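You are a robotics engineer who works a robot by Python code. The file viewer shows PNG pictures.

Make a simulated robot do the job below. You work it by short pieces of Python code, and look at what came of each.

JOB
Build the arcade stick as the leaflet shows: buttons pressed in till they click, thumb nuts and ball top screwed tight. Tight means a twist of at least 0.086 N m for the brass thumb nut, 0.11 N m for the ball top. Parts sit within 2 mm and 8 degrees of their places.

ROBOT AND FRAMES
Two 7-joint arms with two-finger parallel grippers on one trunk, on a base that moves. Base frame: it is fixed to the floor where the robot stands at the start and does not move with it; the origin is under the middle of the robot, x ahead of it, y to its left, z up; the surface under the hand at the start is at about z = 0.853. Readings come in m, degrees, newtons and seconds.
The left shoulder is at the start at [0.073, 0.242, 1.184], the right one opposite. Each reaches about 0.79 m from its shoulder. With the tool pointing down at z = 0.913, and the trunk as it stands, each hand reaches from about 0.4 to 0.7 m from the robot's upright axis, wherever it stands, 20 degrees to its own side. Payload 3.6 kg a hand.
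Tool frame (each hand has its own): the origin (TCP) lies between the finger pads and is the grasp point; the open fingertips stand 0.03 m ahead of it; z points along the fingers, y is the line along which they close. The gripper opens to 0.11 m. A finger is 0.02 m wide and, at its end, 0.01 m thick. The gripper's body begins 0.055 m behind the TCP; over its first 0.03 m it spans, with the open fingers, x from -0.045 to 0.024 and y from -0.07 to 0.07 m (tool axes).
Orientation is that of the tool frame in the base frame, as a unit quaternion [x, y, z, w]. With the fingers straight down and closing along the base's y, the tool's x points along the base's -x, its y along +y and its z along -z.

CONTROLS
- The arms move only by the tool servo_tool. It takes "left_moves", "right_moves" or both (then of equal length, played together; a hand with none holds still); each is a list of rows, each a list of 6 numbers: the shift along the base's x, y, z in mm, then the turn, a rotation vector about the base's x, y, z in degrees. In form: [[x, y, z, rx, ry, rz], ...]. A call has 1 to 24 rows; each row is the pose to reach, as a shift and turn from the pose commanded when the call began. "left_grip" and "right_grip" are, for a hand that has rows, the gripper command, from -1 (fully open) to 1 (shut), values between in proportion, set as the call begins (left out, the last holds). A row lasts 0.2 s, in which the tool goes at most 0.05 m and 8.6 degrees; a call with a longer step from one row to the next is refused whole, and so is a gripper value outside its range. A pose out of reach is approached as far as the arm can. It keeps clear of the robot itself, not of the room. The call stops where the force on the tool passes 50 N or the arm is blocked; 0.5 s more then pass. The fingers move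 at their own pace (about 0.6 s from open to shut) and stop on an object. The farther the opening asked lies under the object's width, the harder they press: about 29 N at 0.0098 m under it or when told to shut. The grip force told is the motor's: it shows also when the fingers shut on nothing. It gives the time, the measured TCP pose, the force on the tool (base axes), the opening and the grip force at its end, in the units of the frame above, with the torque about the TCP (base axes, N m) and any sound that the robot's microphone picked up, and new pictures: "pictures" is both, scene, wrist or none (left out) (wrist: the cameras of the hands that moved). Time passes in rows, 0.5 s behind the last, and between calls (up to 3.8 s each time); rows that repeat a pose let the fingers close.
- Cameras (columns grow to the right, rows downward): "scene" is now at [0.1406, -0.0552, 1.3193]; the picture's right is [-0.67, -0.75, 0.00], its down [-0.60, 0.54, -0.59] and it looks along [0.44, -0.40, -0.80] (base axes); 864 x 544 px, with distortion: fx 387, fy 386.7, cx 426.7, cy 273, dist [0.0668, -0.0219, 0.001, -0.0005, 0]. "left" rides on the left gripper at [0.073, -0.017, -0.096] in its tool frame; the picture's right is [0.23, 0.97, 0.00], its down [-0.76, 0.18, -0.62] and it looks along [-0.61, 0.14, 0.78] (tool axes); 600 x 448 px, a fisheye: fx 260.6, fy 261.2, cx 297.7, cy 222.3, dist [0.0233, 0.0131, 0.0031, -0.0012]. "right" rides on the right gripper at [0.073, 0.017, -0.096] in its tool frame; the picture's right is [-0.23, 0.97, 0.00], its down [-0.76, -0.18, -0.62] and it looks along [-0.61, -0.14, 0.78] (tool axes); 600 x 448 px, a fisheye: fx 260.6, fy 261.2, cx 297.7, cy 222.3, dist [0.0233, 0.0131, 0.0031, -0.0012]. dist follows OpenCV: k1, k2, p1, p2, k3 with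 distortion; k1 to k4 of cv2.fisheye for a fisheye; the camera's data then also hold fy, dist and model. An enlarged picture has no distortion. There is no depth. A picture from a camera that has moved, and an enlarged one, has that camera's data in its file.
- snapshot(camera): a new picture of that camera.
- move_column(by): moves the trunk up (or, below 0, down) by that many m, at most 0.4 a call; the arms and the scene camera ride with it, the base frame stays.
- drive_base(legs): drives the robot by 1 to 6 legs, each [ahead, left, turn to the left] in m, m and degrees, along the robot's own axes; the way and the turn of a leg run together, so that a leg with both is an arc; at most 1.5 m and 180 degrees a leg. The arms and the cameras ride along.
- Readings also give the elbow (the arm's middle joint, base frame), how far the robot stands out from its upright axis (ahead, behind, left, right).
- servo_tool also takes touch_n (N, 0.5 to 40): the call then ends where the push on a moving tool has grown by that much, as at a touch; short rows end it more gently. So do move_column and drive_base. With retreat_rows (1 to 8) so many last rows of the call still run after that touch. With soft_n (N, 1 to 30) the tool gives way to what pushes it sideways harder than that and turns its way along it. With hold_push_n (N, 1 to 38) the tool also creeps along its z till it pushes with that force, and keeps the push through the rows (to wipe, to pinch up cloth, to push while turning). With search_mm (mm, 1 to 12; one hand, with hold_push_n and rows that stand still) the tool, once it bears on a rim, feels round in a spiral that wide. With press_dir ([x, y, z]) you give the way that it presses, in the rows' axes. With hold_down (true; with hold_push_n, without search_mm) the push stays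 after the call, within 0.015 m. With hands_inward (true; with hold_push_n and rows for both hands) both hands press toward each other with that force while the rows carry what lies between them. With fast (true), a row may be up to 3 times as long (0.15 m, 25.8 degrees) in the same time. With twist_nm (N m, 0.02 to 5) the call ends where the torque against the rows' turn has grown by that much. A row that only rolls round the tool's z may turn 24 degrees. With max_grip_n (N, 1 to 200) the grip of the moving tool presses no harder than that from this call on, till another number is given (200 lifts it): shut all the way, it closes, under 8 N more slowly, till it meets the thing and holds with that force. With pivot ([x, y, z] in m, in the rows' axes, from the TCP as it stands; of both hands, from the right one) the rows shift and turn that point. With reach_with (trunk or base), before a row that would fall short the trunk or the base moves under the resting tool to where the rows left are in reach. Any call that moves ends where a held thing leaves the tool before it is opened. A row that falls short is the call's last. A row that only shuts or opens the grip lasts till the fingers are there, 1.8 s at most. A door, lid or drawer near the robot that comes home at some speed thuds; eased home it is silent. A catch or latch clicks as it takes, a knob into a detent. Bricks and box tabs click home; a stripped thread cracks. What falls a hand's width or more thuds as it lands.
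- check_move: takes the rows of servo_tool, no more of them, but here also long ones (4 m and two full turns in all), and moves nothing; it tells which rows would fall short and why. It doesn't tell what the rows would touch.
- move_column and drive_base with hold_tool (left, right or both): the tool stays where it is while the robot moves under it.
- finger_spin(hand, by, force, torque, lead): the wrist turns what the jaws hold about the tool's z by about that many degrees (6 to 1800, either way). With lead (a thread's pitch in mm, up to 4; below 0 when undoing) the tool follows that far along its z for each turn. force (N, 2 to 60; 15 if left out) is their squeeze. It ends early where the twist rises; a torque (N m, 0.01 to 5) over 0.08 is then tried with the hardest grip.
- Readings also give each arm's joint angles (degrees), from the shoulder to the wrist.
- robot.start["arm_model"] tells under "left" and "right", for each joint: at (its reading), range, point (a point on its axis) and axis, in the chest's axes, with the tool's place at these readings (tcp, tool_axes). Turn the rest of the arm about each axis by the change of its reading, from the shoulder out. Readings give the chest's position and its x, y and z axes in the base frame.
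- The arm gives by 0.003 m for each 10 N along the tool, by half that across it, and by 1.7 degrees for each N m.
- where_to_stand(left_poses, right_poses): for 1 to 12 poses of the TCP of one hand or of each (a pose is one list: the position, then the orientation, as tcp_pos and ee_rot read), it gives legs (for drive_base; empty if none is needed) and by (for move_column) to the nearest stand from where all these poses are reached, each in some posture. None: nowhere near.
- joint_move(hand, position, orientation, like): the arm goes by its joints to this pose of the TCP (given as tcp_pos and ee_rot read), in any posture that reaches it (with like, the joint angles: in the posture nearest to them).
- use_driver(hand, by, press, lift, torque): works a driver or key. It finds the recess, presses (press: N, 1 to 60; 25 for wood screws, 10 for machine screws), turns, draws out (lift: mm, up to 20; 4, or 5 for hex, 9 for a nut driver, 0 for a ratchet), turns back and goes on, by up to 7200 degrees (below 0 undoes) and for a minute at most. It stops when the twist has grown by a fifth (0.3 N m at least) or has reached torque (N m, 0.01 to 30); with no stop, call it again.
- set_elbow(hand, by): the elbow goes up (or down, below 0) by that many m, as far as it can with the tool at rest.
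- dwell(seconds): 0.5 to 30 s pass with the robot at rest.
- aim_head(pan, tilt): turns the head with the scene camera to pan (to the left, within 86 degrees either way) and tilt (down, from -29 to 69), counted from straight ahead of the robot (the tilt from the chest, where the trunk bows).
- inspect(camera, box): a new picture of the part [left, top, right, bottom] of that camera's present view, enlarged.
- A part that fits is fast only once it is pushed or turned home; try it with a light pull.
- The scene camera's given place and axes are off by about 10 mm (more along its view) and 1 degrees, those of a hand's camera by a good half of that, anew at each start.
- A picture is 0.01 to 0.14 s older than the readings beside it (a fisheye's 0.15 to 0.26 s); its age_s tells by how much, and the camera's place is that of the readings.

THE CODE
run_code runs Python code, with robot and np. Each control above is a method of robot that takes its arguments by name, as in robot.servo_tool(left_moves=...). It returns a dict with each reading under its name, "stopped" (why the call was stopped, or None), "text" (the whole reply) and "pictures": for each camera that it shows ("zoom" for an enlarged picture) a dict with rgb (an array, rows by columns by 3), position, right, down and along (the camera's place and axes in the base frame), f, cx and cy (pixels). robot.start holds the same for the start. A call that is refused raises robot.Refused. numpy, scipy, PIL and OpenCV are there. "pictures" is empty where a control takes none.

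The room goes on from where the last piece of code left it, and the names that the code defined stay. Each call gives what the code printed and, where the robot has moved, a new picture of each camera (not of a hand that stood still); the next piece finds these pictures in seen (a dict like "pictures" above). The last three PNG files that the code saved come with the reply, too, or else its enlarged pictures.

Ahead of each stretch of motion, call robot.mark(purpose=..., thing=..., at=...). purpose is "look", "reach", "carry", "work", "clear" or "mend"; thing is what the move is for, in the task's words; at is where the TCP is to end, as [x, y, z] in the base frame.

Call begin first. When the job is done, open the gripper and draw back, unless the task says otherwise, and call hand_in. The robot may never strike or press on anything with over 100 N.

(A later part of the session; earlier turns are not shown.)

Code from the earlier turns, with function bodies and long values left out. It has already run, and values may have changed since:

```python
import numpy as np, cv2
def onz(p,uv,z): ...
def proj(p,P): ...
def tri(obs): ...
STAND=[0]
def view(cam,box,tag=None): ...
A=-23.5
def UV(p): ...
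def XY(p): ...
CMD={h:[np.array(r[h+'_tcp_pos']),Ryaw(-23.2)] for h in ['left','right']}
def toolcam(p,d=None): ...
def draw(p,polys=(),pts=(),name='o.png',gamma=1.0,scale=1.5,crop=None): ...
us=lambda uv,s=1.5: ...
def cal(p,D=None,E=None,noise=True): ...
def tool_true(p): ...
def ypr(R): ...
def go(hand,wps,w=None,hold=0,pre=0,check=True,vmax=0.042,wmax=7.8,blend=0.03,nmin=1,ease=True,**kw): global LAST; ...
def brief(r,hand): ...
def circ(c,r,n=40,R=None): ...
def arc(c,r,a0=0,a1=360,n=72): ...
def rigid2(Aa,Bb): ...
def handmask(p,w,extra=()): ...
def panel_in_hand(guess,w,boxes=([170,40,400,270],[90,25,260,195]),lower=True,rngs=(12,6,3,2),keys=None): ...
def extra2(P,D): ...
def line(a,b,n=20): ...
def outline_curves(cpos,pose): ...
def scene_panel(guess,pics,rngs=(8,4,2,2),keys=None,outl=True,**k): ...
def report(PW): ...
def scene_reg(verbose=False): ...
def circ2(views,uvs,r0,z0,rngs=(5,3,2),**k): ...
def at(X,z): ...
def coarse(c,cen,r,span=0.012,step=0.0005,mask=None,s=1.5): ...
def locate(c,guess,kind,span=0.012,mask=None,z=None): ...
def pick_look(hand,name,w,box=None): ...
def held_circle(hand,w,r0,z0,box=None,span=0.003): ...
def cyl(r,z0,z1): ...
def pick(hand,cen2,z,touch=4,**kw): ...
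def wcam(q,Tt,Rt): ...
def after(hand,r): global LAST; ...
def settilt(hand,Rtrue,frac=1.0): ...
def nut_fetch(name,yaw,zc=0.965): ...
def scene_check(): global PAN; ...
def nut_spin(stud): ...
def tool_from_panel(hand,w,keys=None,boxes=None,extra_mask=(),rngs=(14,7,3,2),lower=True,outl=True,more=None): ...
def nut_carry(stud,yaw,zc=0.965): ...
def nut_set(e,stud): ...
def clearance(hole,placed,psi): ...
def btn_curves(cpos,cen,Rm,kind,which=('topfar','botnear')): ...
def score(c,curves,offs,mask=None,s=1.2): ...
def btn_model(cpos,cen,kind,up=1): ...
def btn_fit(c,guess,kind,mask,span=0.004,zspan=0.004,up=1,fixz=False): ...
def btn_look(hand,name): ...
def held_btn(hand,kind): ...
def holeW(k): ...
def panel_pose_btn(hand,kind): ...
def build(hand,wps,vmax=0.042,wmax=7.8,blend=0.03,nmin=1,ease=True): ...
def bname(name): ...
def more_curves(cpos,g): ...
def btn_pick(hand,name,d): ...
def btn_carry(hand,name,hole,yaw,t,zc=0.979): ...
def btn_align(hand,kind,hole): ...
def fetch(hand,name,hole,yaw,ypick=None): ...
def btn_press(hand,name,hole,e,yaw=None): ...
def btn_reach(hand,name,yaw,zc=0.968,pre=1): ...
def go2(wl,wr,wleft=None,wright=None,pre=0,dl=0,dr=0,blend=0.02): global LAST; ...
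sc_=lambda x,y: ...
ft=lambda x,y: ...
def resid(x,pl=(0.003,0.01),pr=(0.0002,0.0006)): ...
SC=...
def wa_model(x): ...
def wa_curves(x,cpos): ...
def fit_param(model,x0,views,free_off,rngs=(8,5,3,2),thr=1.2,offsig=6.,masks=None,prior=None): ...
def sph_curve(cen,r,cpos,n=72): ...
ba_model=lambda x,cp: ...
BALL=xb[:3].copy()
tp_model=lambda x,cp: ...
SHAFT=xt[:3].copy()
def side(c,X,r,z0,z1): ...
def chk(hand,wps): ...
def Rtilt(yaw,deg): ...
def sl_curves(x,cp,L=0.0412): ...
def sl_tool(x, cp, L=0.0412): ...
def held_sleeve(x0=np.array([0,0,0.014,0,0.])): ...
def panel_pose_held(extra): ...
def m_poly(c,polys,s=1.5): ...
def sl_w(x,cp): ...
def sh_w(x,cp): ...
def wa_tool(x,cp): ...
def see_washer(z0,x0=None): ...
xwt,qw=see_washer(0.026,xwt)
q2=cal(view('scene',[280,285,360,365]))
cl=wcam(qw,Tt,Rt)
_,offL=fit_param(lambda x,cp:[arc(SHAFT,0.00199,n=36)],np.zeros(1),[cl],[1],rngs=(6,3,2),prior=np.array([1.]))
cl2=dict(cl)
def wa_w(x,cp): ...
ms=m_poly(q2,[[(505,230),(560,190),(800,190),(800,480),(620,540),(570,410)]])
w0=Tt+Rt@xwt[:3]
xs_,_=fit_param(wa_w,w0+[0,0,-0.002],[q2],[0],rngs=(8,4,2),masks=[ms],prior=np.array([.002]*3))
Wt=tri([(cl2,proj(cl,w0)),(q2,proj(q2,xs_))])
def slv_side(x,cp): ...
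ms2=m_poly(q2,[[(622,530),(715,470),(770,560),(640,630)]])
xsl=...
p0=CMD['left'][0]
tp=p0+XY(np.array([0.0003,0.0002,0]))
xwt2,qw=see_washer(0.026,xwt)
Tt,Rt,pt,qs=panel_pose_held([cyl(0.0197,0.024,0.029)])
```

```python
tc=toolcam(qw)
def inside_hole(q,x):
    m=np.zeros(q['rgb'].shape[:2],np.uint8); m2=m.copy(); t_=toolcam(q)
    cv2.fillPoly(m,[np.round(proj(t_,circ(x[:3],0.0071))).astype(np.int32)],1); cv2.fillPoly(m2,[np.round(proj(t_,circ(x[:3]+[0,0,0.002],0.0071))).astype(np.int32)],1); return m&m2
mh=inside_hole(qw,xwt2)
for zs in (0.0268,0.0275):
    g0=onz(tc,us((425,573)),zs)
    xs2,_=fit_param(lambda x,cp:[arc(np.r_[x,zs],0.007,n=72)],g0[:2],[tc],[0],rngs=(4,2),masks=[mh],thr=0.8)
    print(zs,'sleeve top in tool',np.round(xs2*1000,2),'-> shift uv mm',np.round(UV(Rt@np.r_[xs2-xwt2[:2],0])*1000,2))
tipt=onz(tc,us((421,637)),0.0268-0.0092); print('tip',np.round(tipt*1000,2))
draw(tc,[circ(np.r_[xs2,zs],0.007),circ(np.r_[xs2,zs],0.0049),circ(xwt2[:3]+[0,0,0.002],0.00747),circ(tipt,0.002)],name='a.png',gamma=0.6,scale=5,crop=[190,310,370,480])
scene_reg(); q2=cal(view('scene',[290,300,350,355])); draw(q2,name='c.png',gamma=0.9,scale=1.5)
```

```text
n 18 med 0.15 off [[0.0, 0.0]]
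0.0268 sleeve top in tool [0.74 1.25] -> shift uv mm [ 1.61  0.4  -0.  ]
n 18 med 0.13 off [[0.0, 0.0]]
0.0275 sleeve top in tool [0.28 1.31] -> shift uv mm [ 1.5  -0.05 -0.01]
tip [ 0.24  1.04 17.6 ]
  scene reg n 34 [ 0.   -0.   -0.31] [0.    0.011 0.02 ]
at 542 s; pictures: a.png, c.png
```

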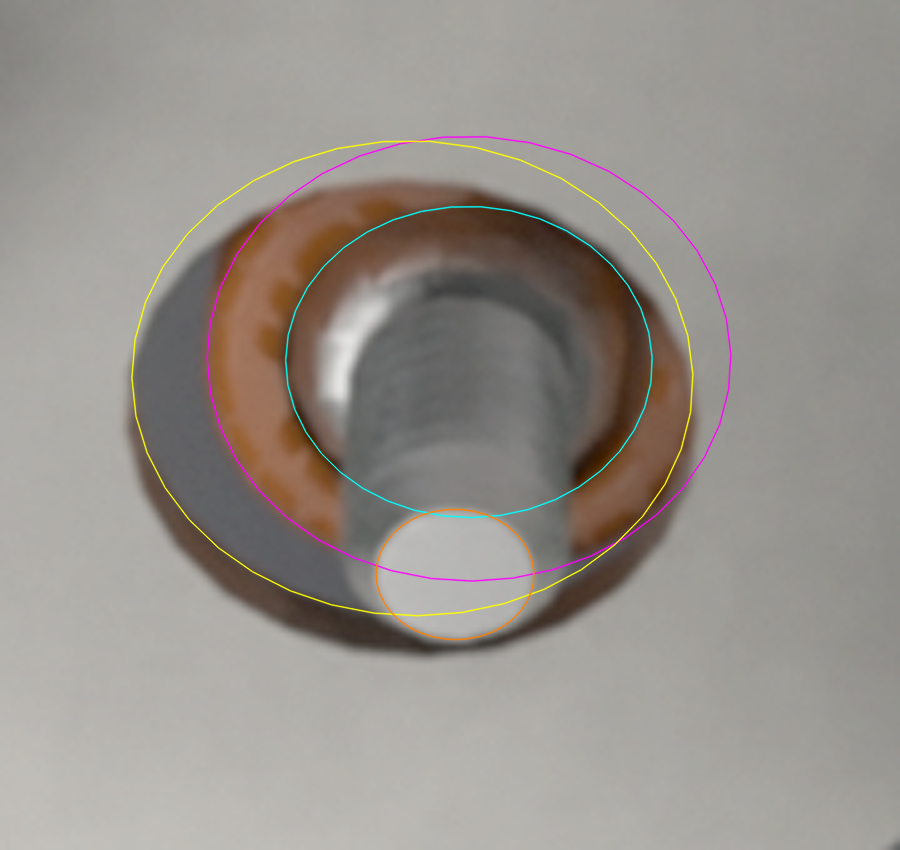

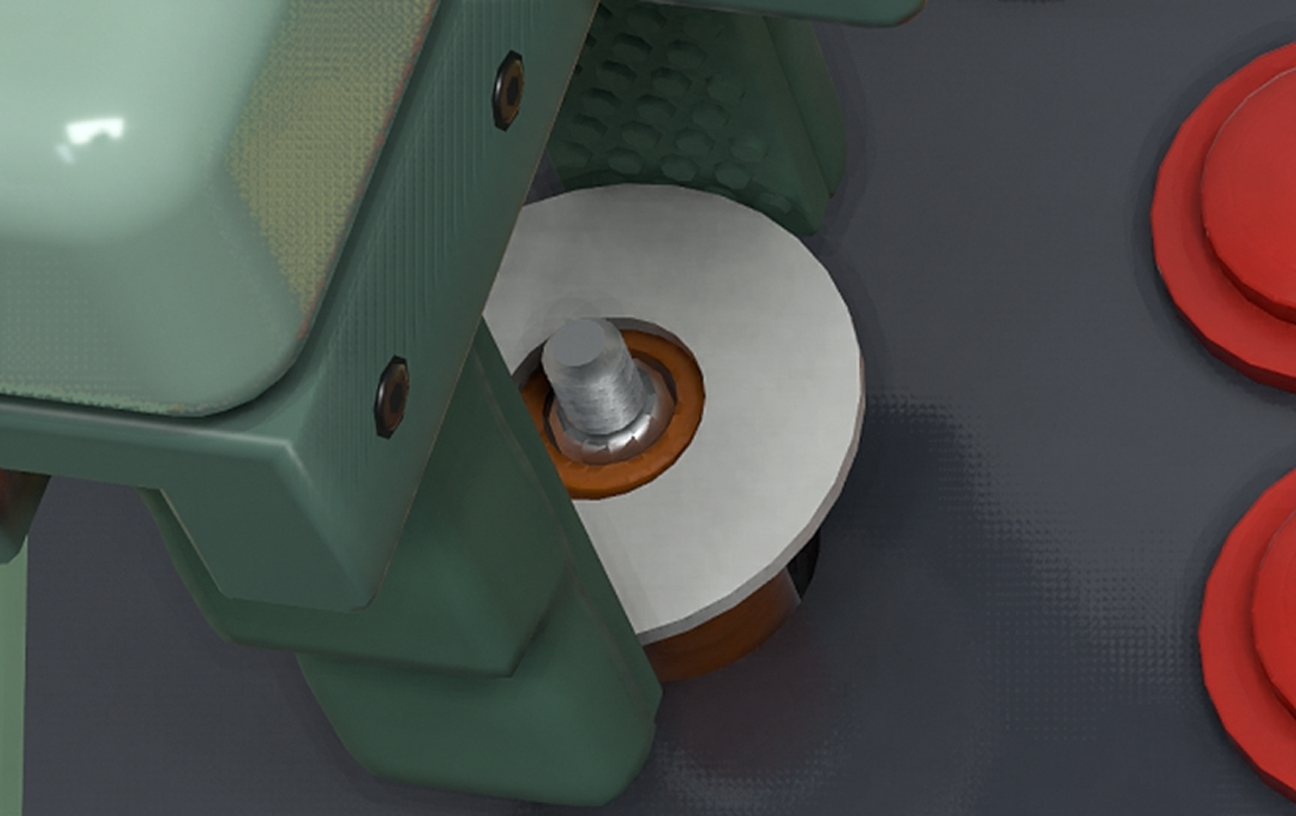

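```python
p0=CMD['left'][0]
r=go('left',[(p0+XY(np.array([0.0015,0.0001,0.0])),None)],ease=False)
xwt2,qw=see_washer(0.026,xwt2); tc=toolcam(qw); mh=inside_hole(qw,xwt2); zs=0.0272
c0,_=coarse(tc,np.array([0,0,zs]),0.007,span=0.002,step=0.0001,mask=mh)
print('sleeve top in tool',np.round(c0*1000,2),'-> shift uv mm',np.round(UV(Rt@np.r_[(c0-xwt2[:3])[:2],0])*1000,2))
draw(tc,[circ(c0,0.007),circ(xwt2[:3]+[0,0,0.002],0.00747)],name='a.png',gamma=0.6,scale=5,crop=[190,310,370,480])
```

```text
t 542.7 | tcp uv [0.4348 0.0616 0.9588] cmd [0.4349 0.0597 0.9595] F [-0.4, 0.1, -0.4] M [0.02, 0.01, 0.01] open 0.0371 gf 13.3 q [86.4, 24.6, -84.1, 113.8, 119.8, -117.3, 17.2]
n 114 med 0.17 off [[-0.0, -0.0]]
washer top in tool mm [-0.11 -0.12 24.57] lean deg [-1.8   0.92]
sleeve top in tool [-1.5  0.3 27.2] -> shift uv mm [-0.09 -1.44 -0.01]
at 543 s; pictures: scene, a.png
```

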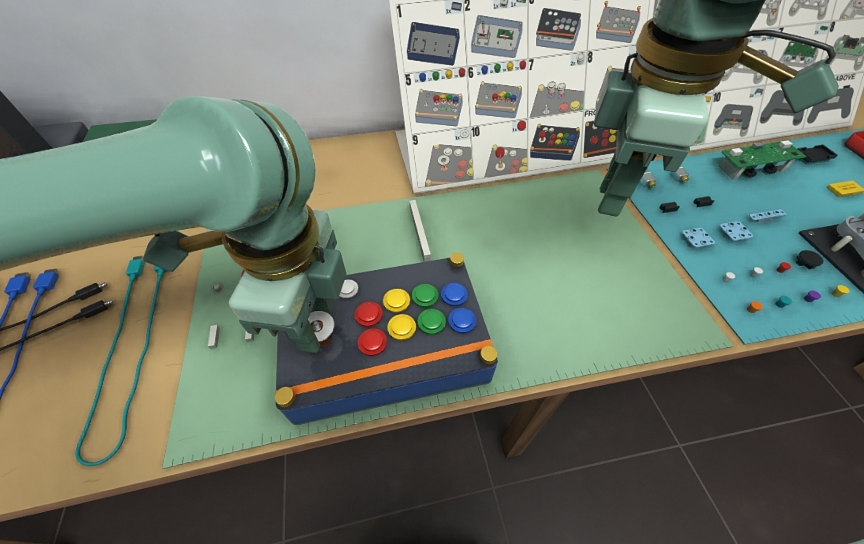

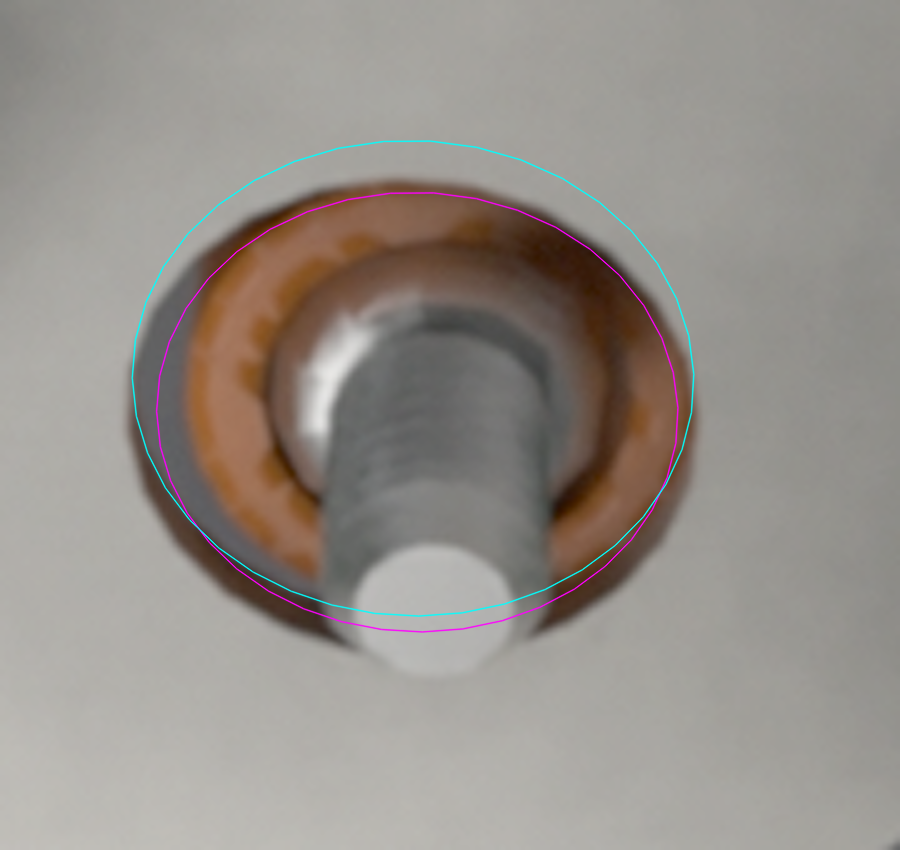

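```python
def slv_off(q,xw_,guess,zs=0.0270):
    tc=toolcam(q); mh=inside_hole(q,xw_)
    xs2,_=fit_param(lambda x,cp:[arc(np.r_[x,zs],0.007,n=120),arc(np.r_[x,zs],0.0049,n=72)],onz(tc,guess,zs)[:2],[tc],[0],rngs=(2,1.5),masks=[mh],thr=0.8)
    sh=Rt@np.r_[xs2-xw_[:2],0]; print('sleeve top in tool',np.round(xs2*1000,2),'-> shift uv mm',np.round(UV(sh)*1000,2))
    draw(tc,[circ(np.r_[xs2,zs],0.007),circ(np.r_[xs2,zs],0.0049),circ(xw_[:3]+[0,0,0.002],0.00747)],name='a.png',gamma=0.6,scale=5,crop=[190,310,370,480]); return sh
sh=slv_off(qw,xwt2,us((447,392),5)+[190,310])
scene_reg(); q2=cal(view('scene',[290,300,350,355])); draw(q2,name='c.png',gamma=0.7,scale=4,crop=[290,170,520,370])
```

```text
n 82 med 0.32 off [[-0.0, 0.0]]
sleeve top in tool [-0.51  0.91] -> shift uv mm [ 0.83 -0.72 -0.01]
  scene reg n 34 [-0.09  0.05 -0.21] [0.002 0.019 0.012]
at 543 s; pictures: a.png, c.png
```

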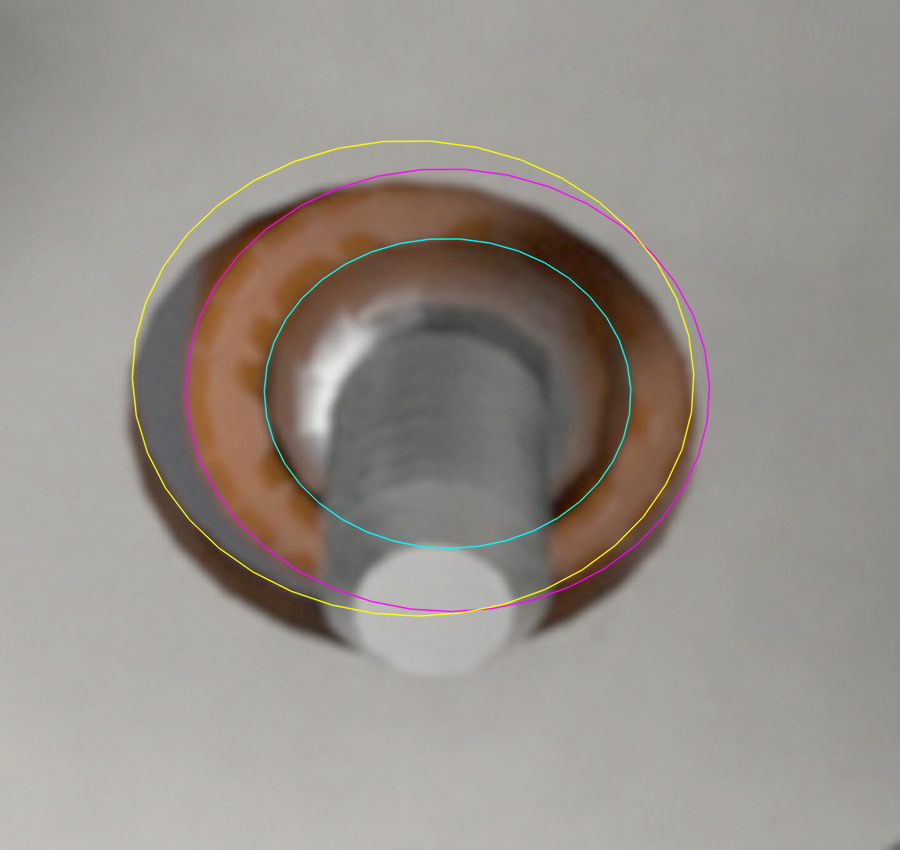

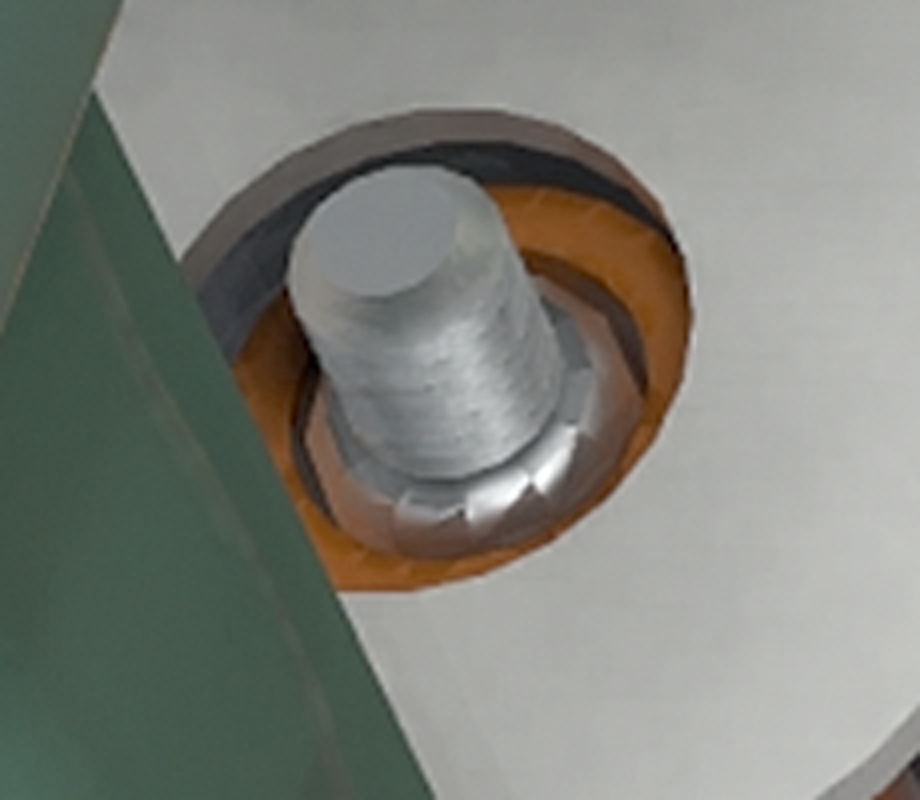

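```python
xwt2,qw=see_washer(0.026,xwt2); print(qw.get('age_s'))
draw(qw,name='b.png',gamma=0.6,scale=5,crop=[190,310,370,480])
tc=toolcam(qw); mh=inside_hole(qw,xwt2); mh=cv2.erode(mh,np.ones((5,5),np.uint8))
c0,_=coarse(tc,np.array([0,0,0.027]),0.0049,span=0.002,step=0.0001,mask=mh)
sh=slv_off(qw,xwt2,proj(tc,c0))
```

```text
n 114 med 0.16 off [[-0.0, -0.0]]
washer top in tool mm [-0.1  -0.12 24.56] lean deg [-1.79  0.92]
0.2
n 42 med 0.43 off [[-0.0, -0.0]]
sleeve top in tool [-0.83  0.16] -> shift uv mm [ 0.01 -0.77 -0.  ]
at 543 s; pictures: b.png, a.png
```

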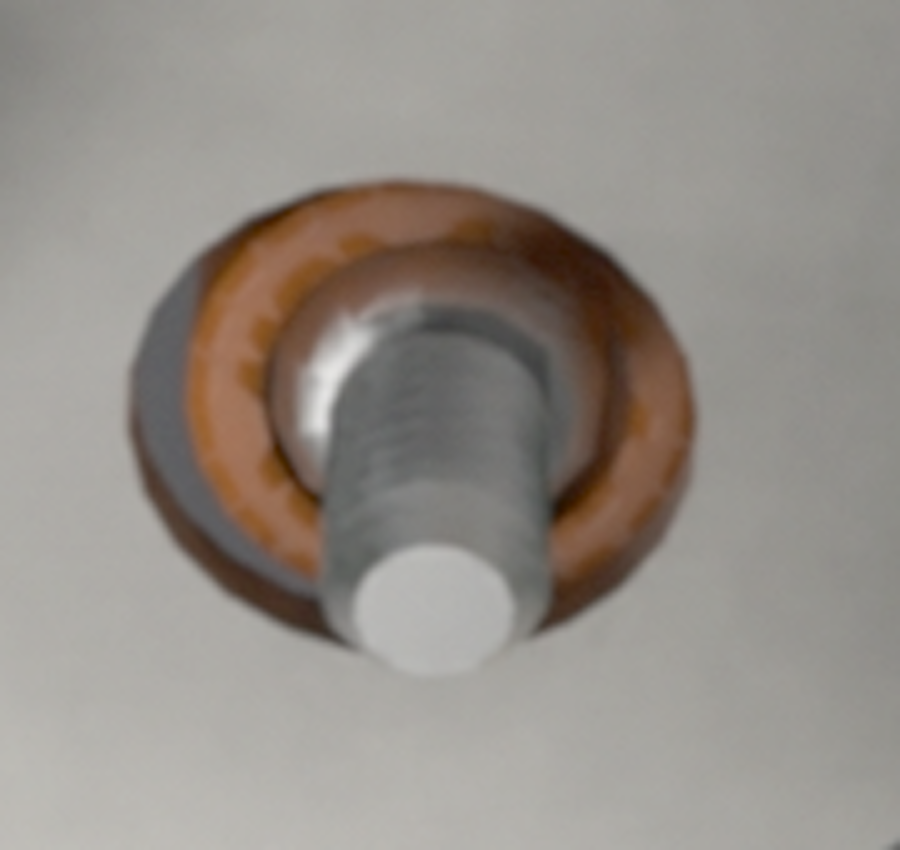

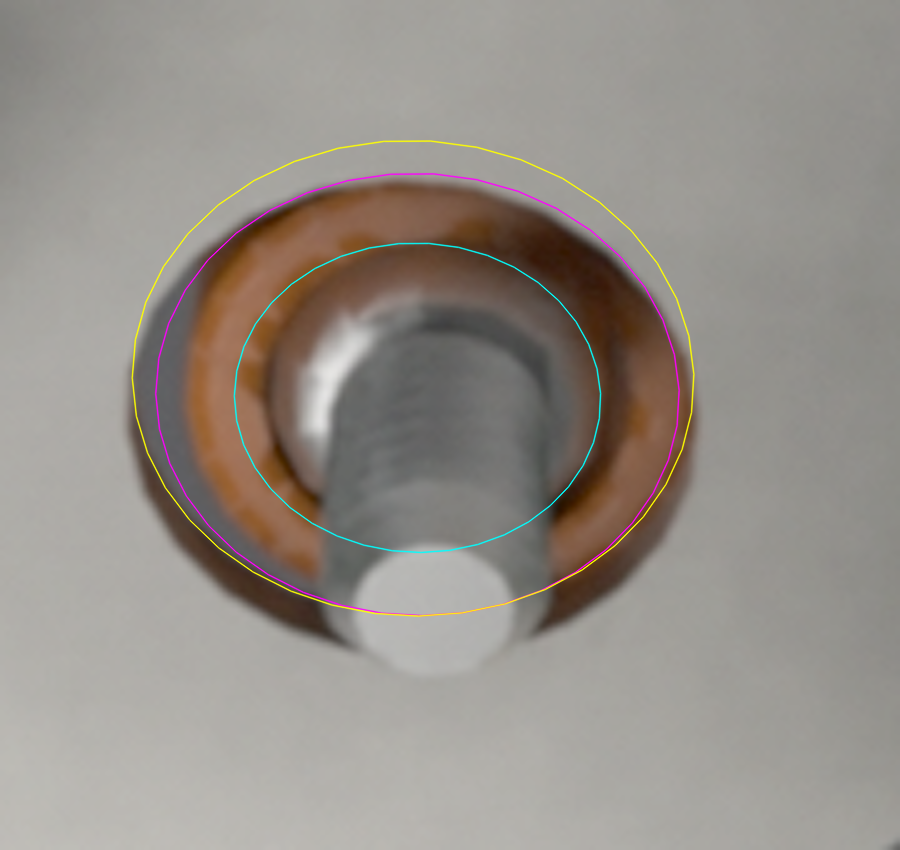

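```python
r=robot.dwell(seconds=0.5); LAST=r; STAND[0]+=1; brief(r,'left')
xwt2,qw=see_washer(0.026,xwt2)
draw(qw,name='b.png',gamma=0.6,scale=5,crop=[190,310,370,480])
scene_reg(); q2=cal(view('scene',[290,300,350,355])); draw(q2,name='c.png',gamma=0.7,scale=4,crop=[290,170,520,370])
```

```text
t 543.2 | tcp uv [0.4344 0.0616 0.9583] cmd [0.4349 0.0597 0.9595] F [-0.6, 0.8, 0.2] M [0.02, 0.04, 0.01] open 0.0371 gf 13.8 q [86.3, 24.6, -84.2, 113.9, 119.6, -117.2, 17.2]
    None ['left_mean force: [0.09, -0.25, 0.15]', 'right_mean force: [-0.05, -0.3, -0.03]']
n 109 med 0.15 off [[-0.0, -0.0]]
washer top in tool mm [-0.12 -0.12 24.59] lean deg [-1.87  0.93]
  scene reg n 34 [-0.1  -0.04 -0.25] [-0.     0.018  0.024]
at 543 s; pictures: scene, a.png, b.png, c.png
```

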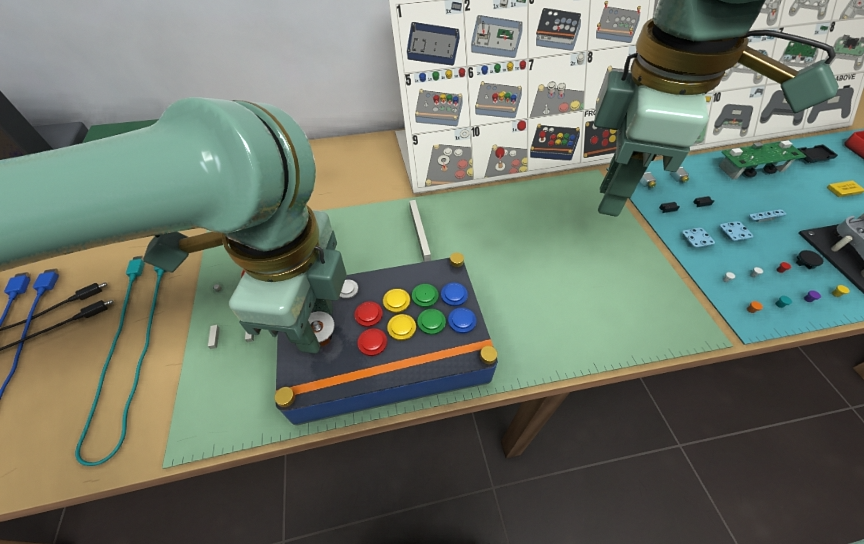

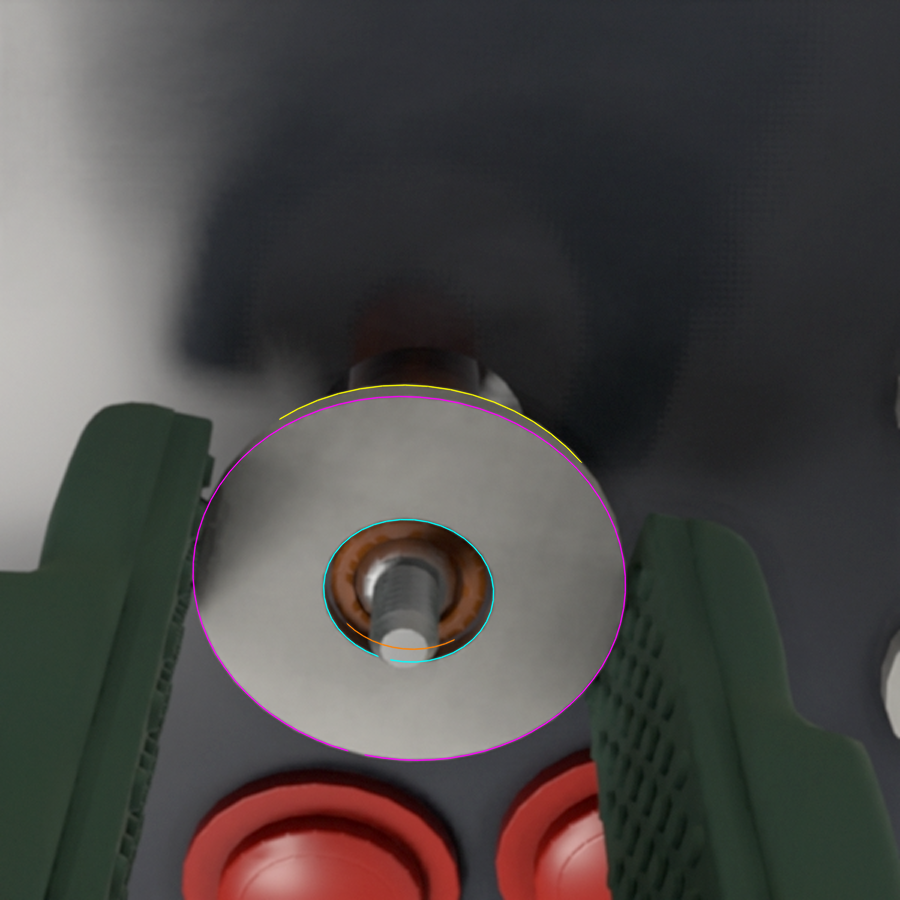

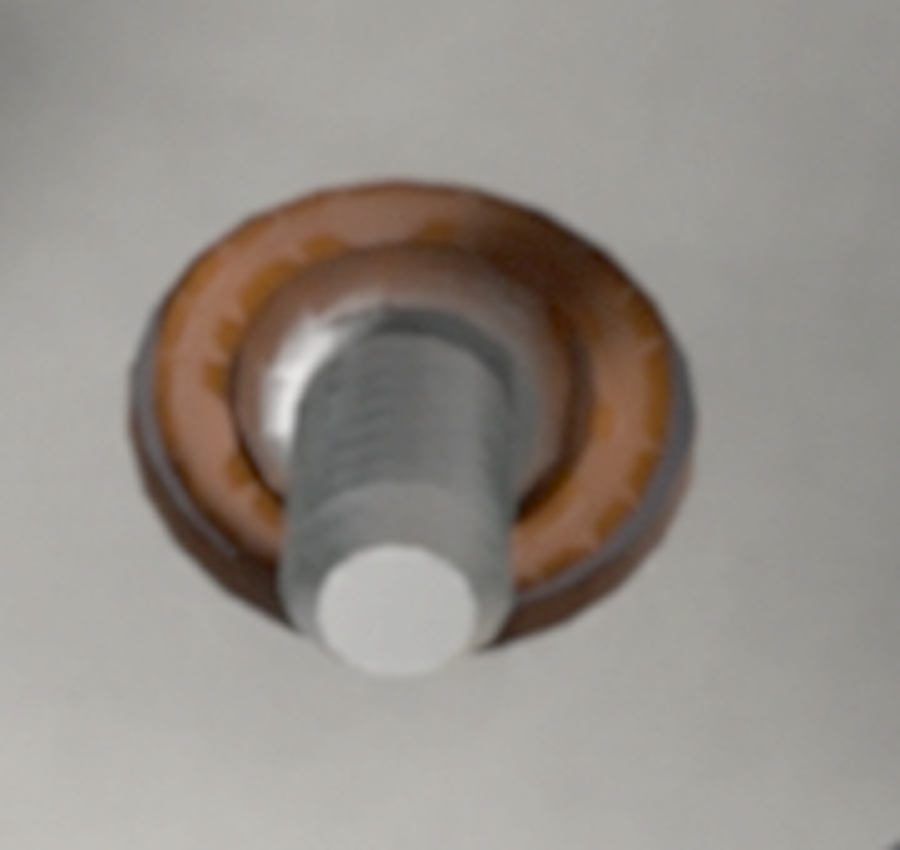

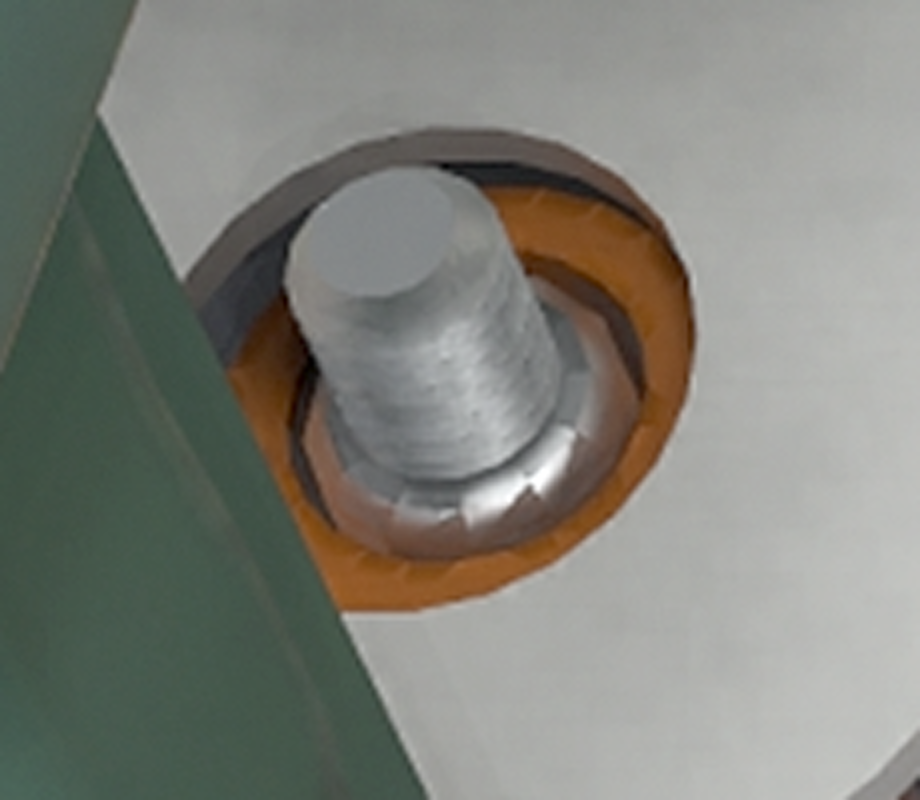

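```python
p0=CMD['left'][0]; tp=p0+XY(np.array([0.0,-0.0003,0]))
r=go('left',[(tp+[0,0,-0.001],None),(at(tp,0.934),None)],touch_n=4,vmax=0.003,blend=0.0005,ease=False)
xwt2,qw=see_washer(0.026,xwt2)
Tt,Rt,pt,qs=panel_pose_held([cyl(0.0197,0.024,0.029)])
print('washer top',UV(Tt+Rt@xwt2[:3]))
```

```text
t 545.7 | tcp uv [0.4347 0.0606 0.9373] cmd [0.4349 0.0594 0.9373] F [0.2, -0.1, 1.9] M [-0.04, -0.08, 0.03] open 0.0371 gf 14.6 q [83.3, 24.5, -84.8, 113.1, 115.5, -116.0, 15.7]
     ["stopped in row 9 (left hand): the force on the tool changed by as much as was asked; the commanded pose now lies on the row's line, as far along as the tool got"]
n 94 med 0.13 off [[-0.0, 0.0]]
washer top in tool mm [-0.02 -0.13 24.43] lean deg [-1.89  0.97]
  fit n 442 med px 0.40
tool [0.4345 0.0613 0.9358] yaw -133.47 tilt(uv) [-0.02  0.37] | off cmd mm [-0.42  1.91 -1.52] | given yaw -133.61 tilt(uv) [0.06 0.38]
washer top [0.4344 0.0615 0.9114]
at 546 s; pictures: scene, left, a.png, b.png
```

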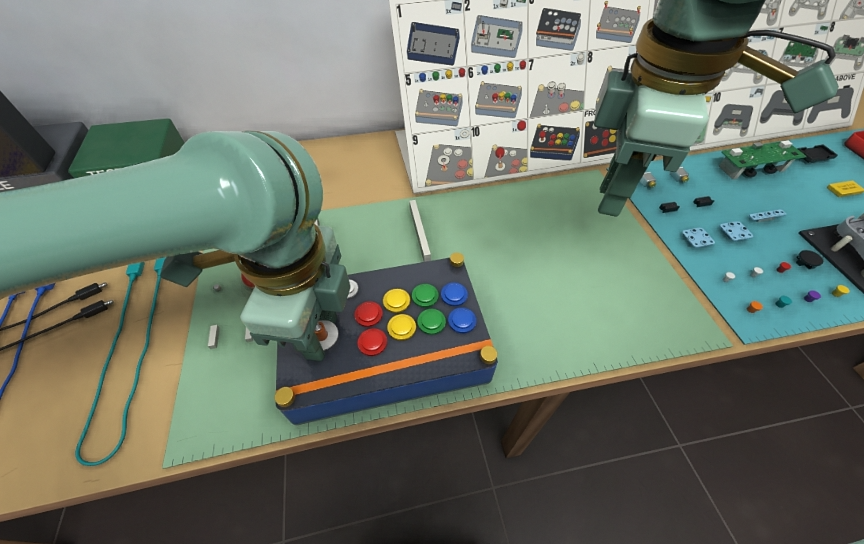

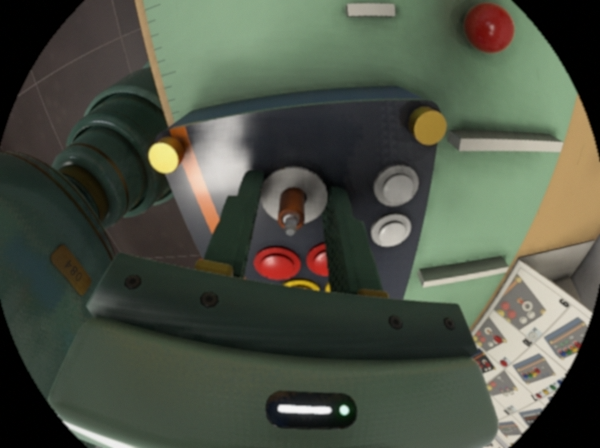

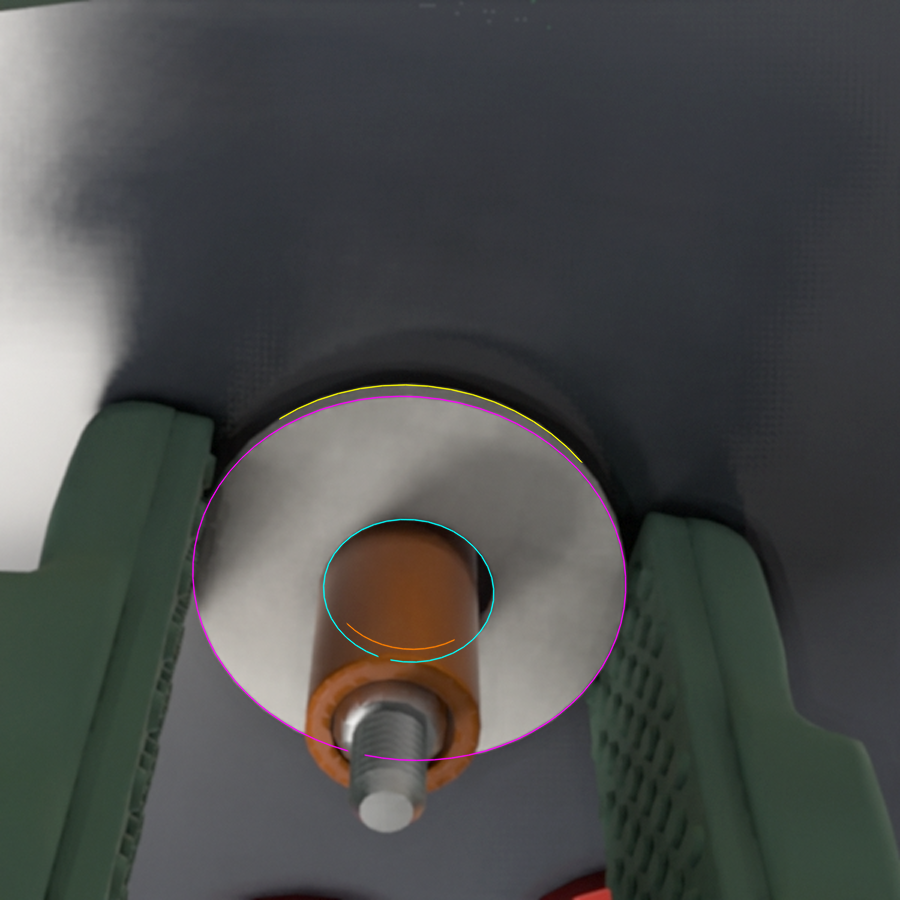

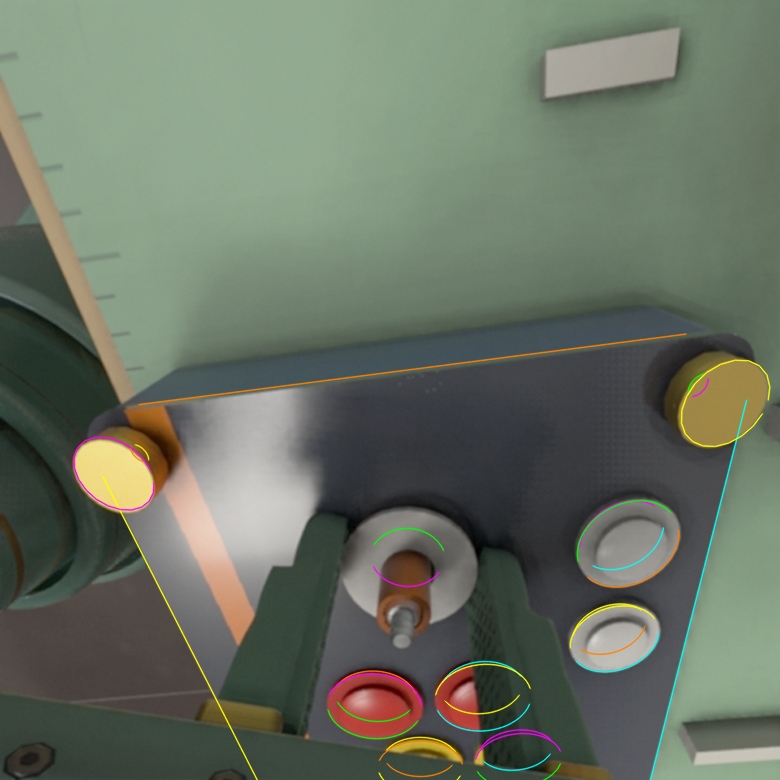

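```python
robot.mark(purpose='reach',thing='red ball top',at=at(BALL,0.8876).tolist())
p0=CMD['left'][0]; aim=BALL+XY(np.array([0.0003,-0.002,0]))
r=go('left',[(at(p0,0.99),None),(at(aim,0.975),A-110),(at(aim,0.912),A-110)],w=0.046,blend=0.02,pre=2)
def see_ball(x0,span=0.004):
    q=view('left',[235,125,365,255]); tc=toolcam(q); m=handmask(q,LAST['left_opening']-0.0005)
    rgb=q['rgb'].astype(float); red=((rgb[...,0]>1.35*rgb[...,1]+5)&(m>0))
    best=None
    g=np.arange(-span,span+1e-9,0.0004); offs=np.array([[a,b,0] for a in g for b in g])
    sc=score(tc,[sph_curve(x0,0.01745,tc['position'])],offs,m,s=2.0); x1=x0+offs[sc.argmax()]
    x,_=fit_param(lambda x,cp:[sph_curve(x,0.01745,cp,120)],x1,[tc],[0],rngs=(6,3,2),masks=[m],prior=np.array([.003]*3),thr=0.8)
    print('ball in tool mm',np.round(x*1000,2)); draw(tc,[sph_curve(x,0.01745,tc['position'])],name='a.png',gamma=0.7,scale=1.5); return x,q
xbt,qb=see_ball(np.array([0,0,0.043]))
Rq=tool_true(qb)[1]; print(ypr(Rq),'tool by ball',UV(BALL-Rq@xbt))
scene_reg(); q2=cal(view('scene',[290,305,355,360]))
wz=at(SHAFT,0.9075); draw(q2,wa_w(wz,q2['position'])+[circ(at(SHAFT,0.931),0.007)],name='c.png',gamma=0.9,scale=1.5)
```

```text
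t 549.1 | tcp uv [0.5735 0.1566 0.9118] cmd [0.5736 0.154  0.912 ] F [0.1, -1.1, -0.3] M [0.0, 0.01, 0.02] open 0.0461 gf 0.1 q [77.6, 28.5, -74.1, 84.6, 109.3, -115.0, -19.4]
n 115 med 0.35 off [[-0.0, 0.0]]
ball in tool mm [-0.66  1.63 44.95]
yaw -133.59 tilt(uv) [0.05 0.14] tool by ball [0.572  0.1571 0.9126]
  scene reg n 34 [-0.13 -0.07 -0.28] [0.005 0.019 0.027]
at 549 s; pictures: scene, left, a.png, c.png
```

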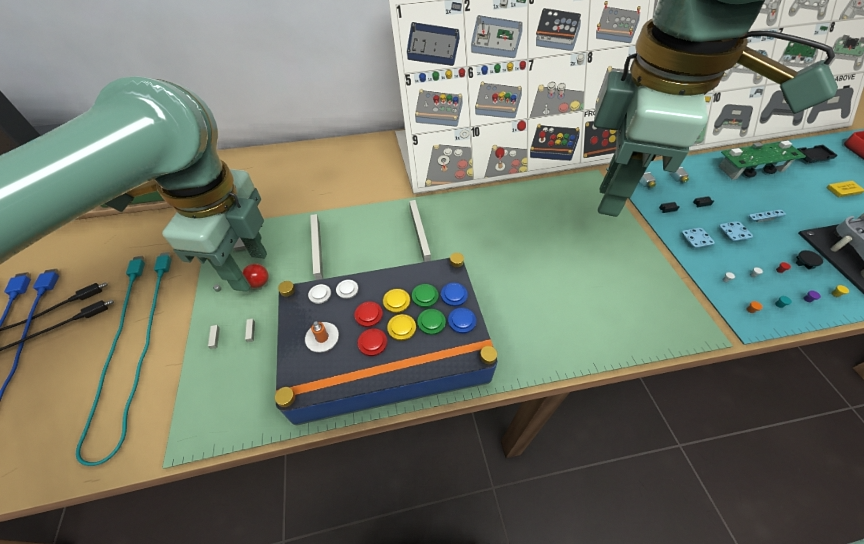

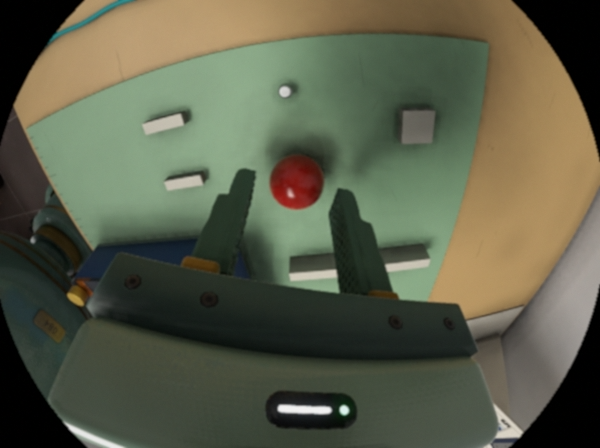

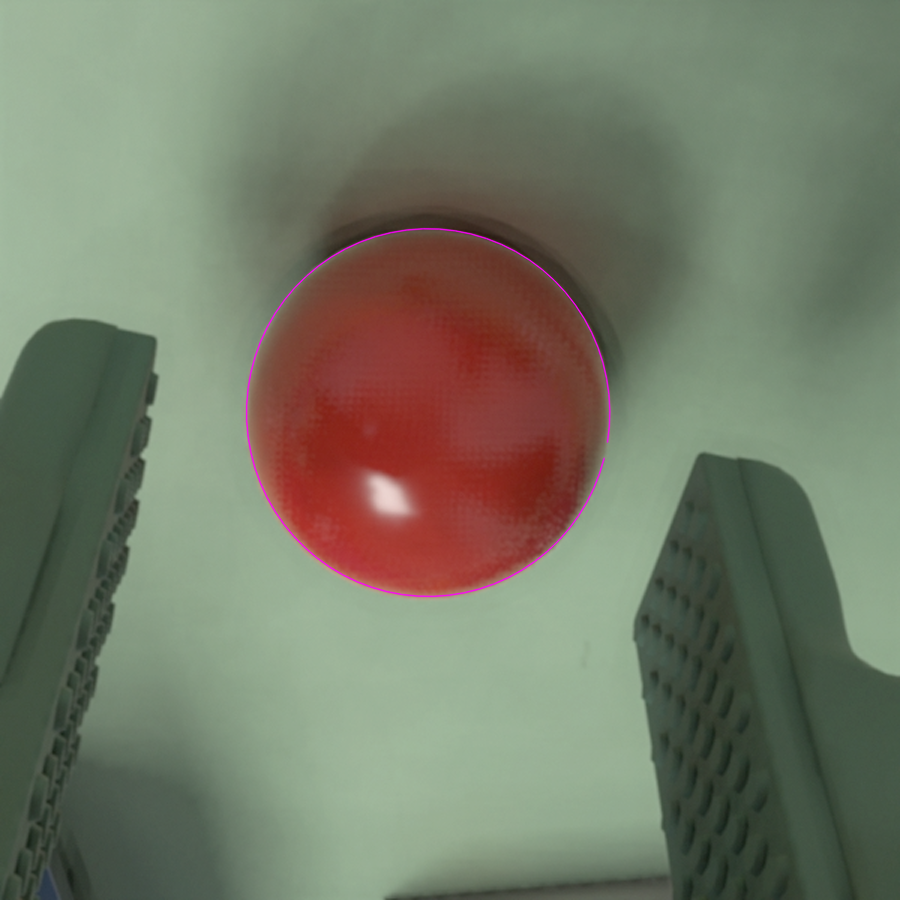

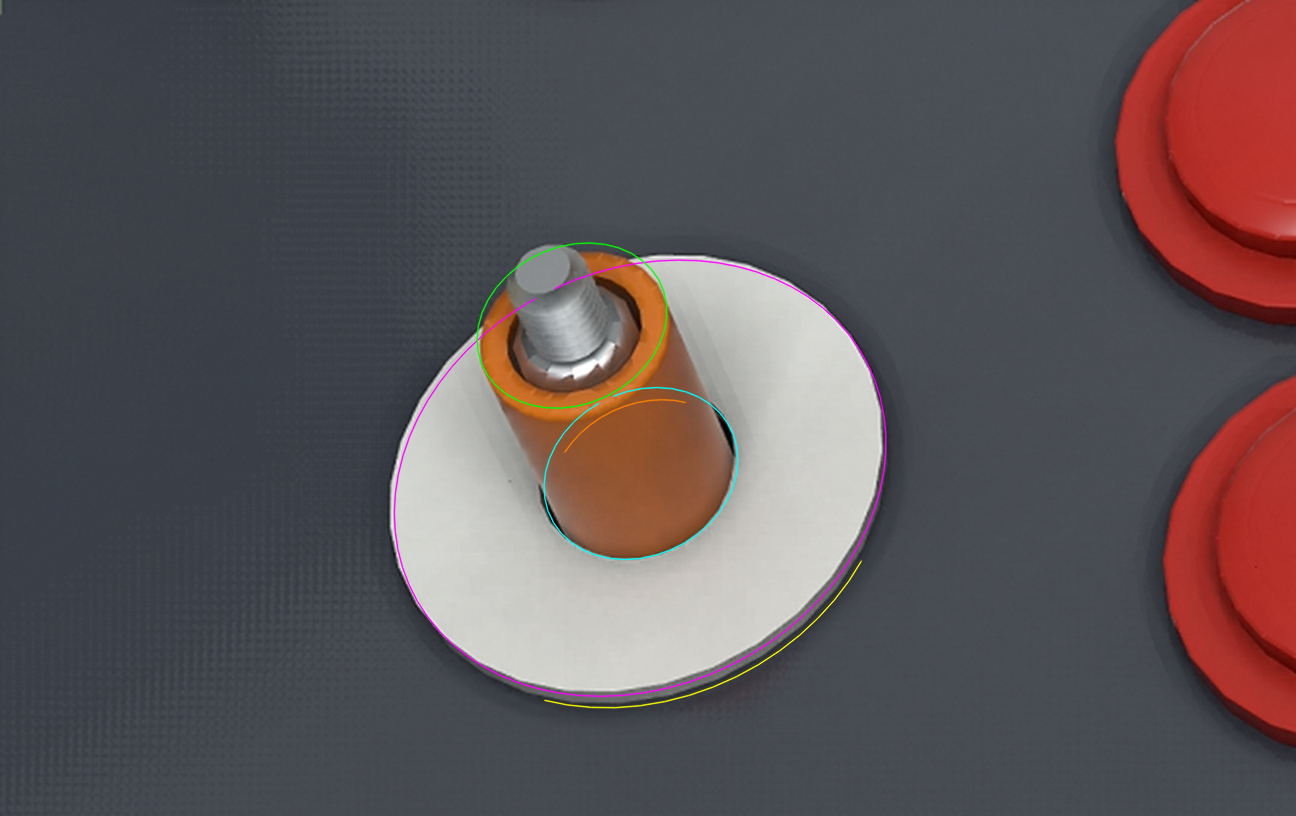

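```python
p0=CMD['left'][0]; R=CMD['left'][1]
r=go('left',[(p0+R@[-0.0004,0.0017,0.004],None),(p0+R@[-0.0004,0.0017,0.0245],None)],touch_n=3,vmax=0.005,blend=0.001,ease=False,hold=1)
assert not r['stopped']
xbt,qb=see_ball(np.array([0,0,0.0203]),span=0.003)
```

```text
t 550.8 | tcp uv [0.5755 0.1549 0.8873] cmd [0.5751 0.1531 0.8875] F [-0.4, 0.4, -0.8] M [0.0, 0.0, 0.01] open 0.0461 gf 0.0 q [74.8, 27.6, -73.9, 82.6, 105.3, -112.1, -22.1]
n 114 med 0.26 off [[-0.0, 0.0]]
ball in tool mm [-0.19 -0.08 19.89]
at 551 s; pictures: scene, left, a.png
```

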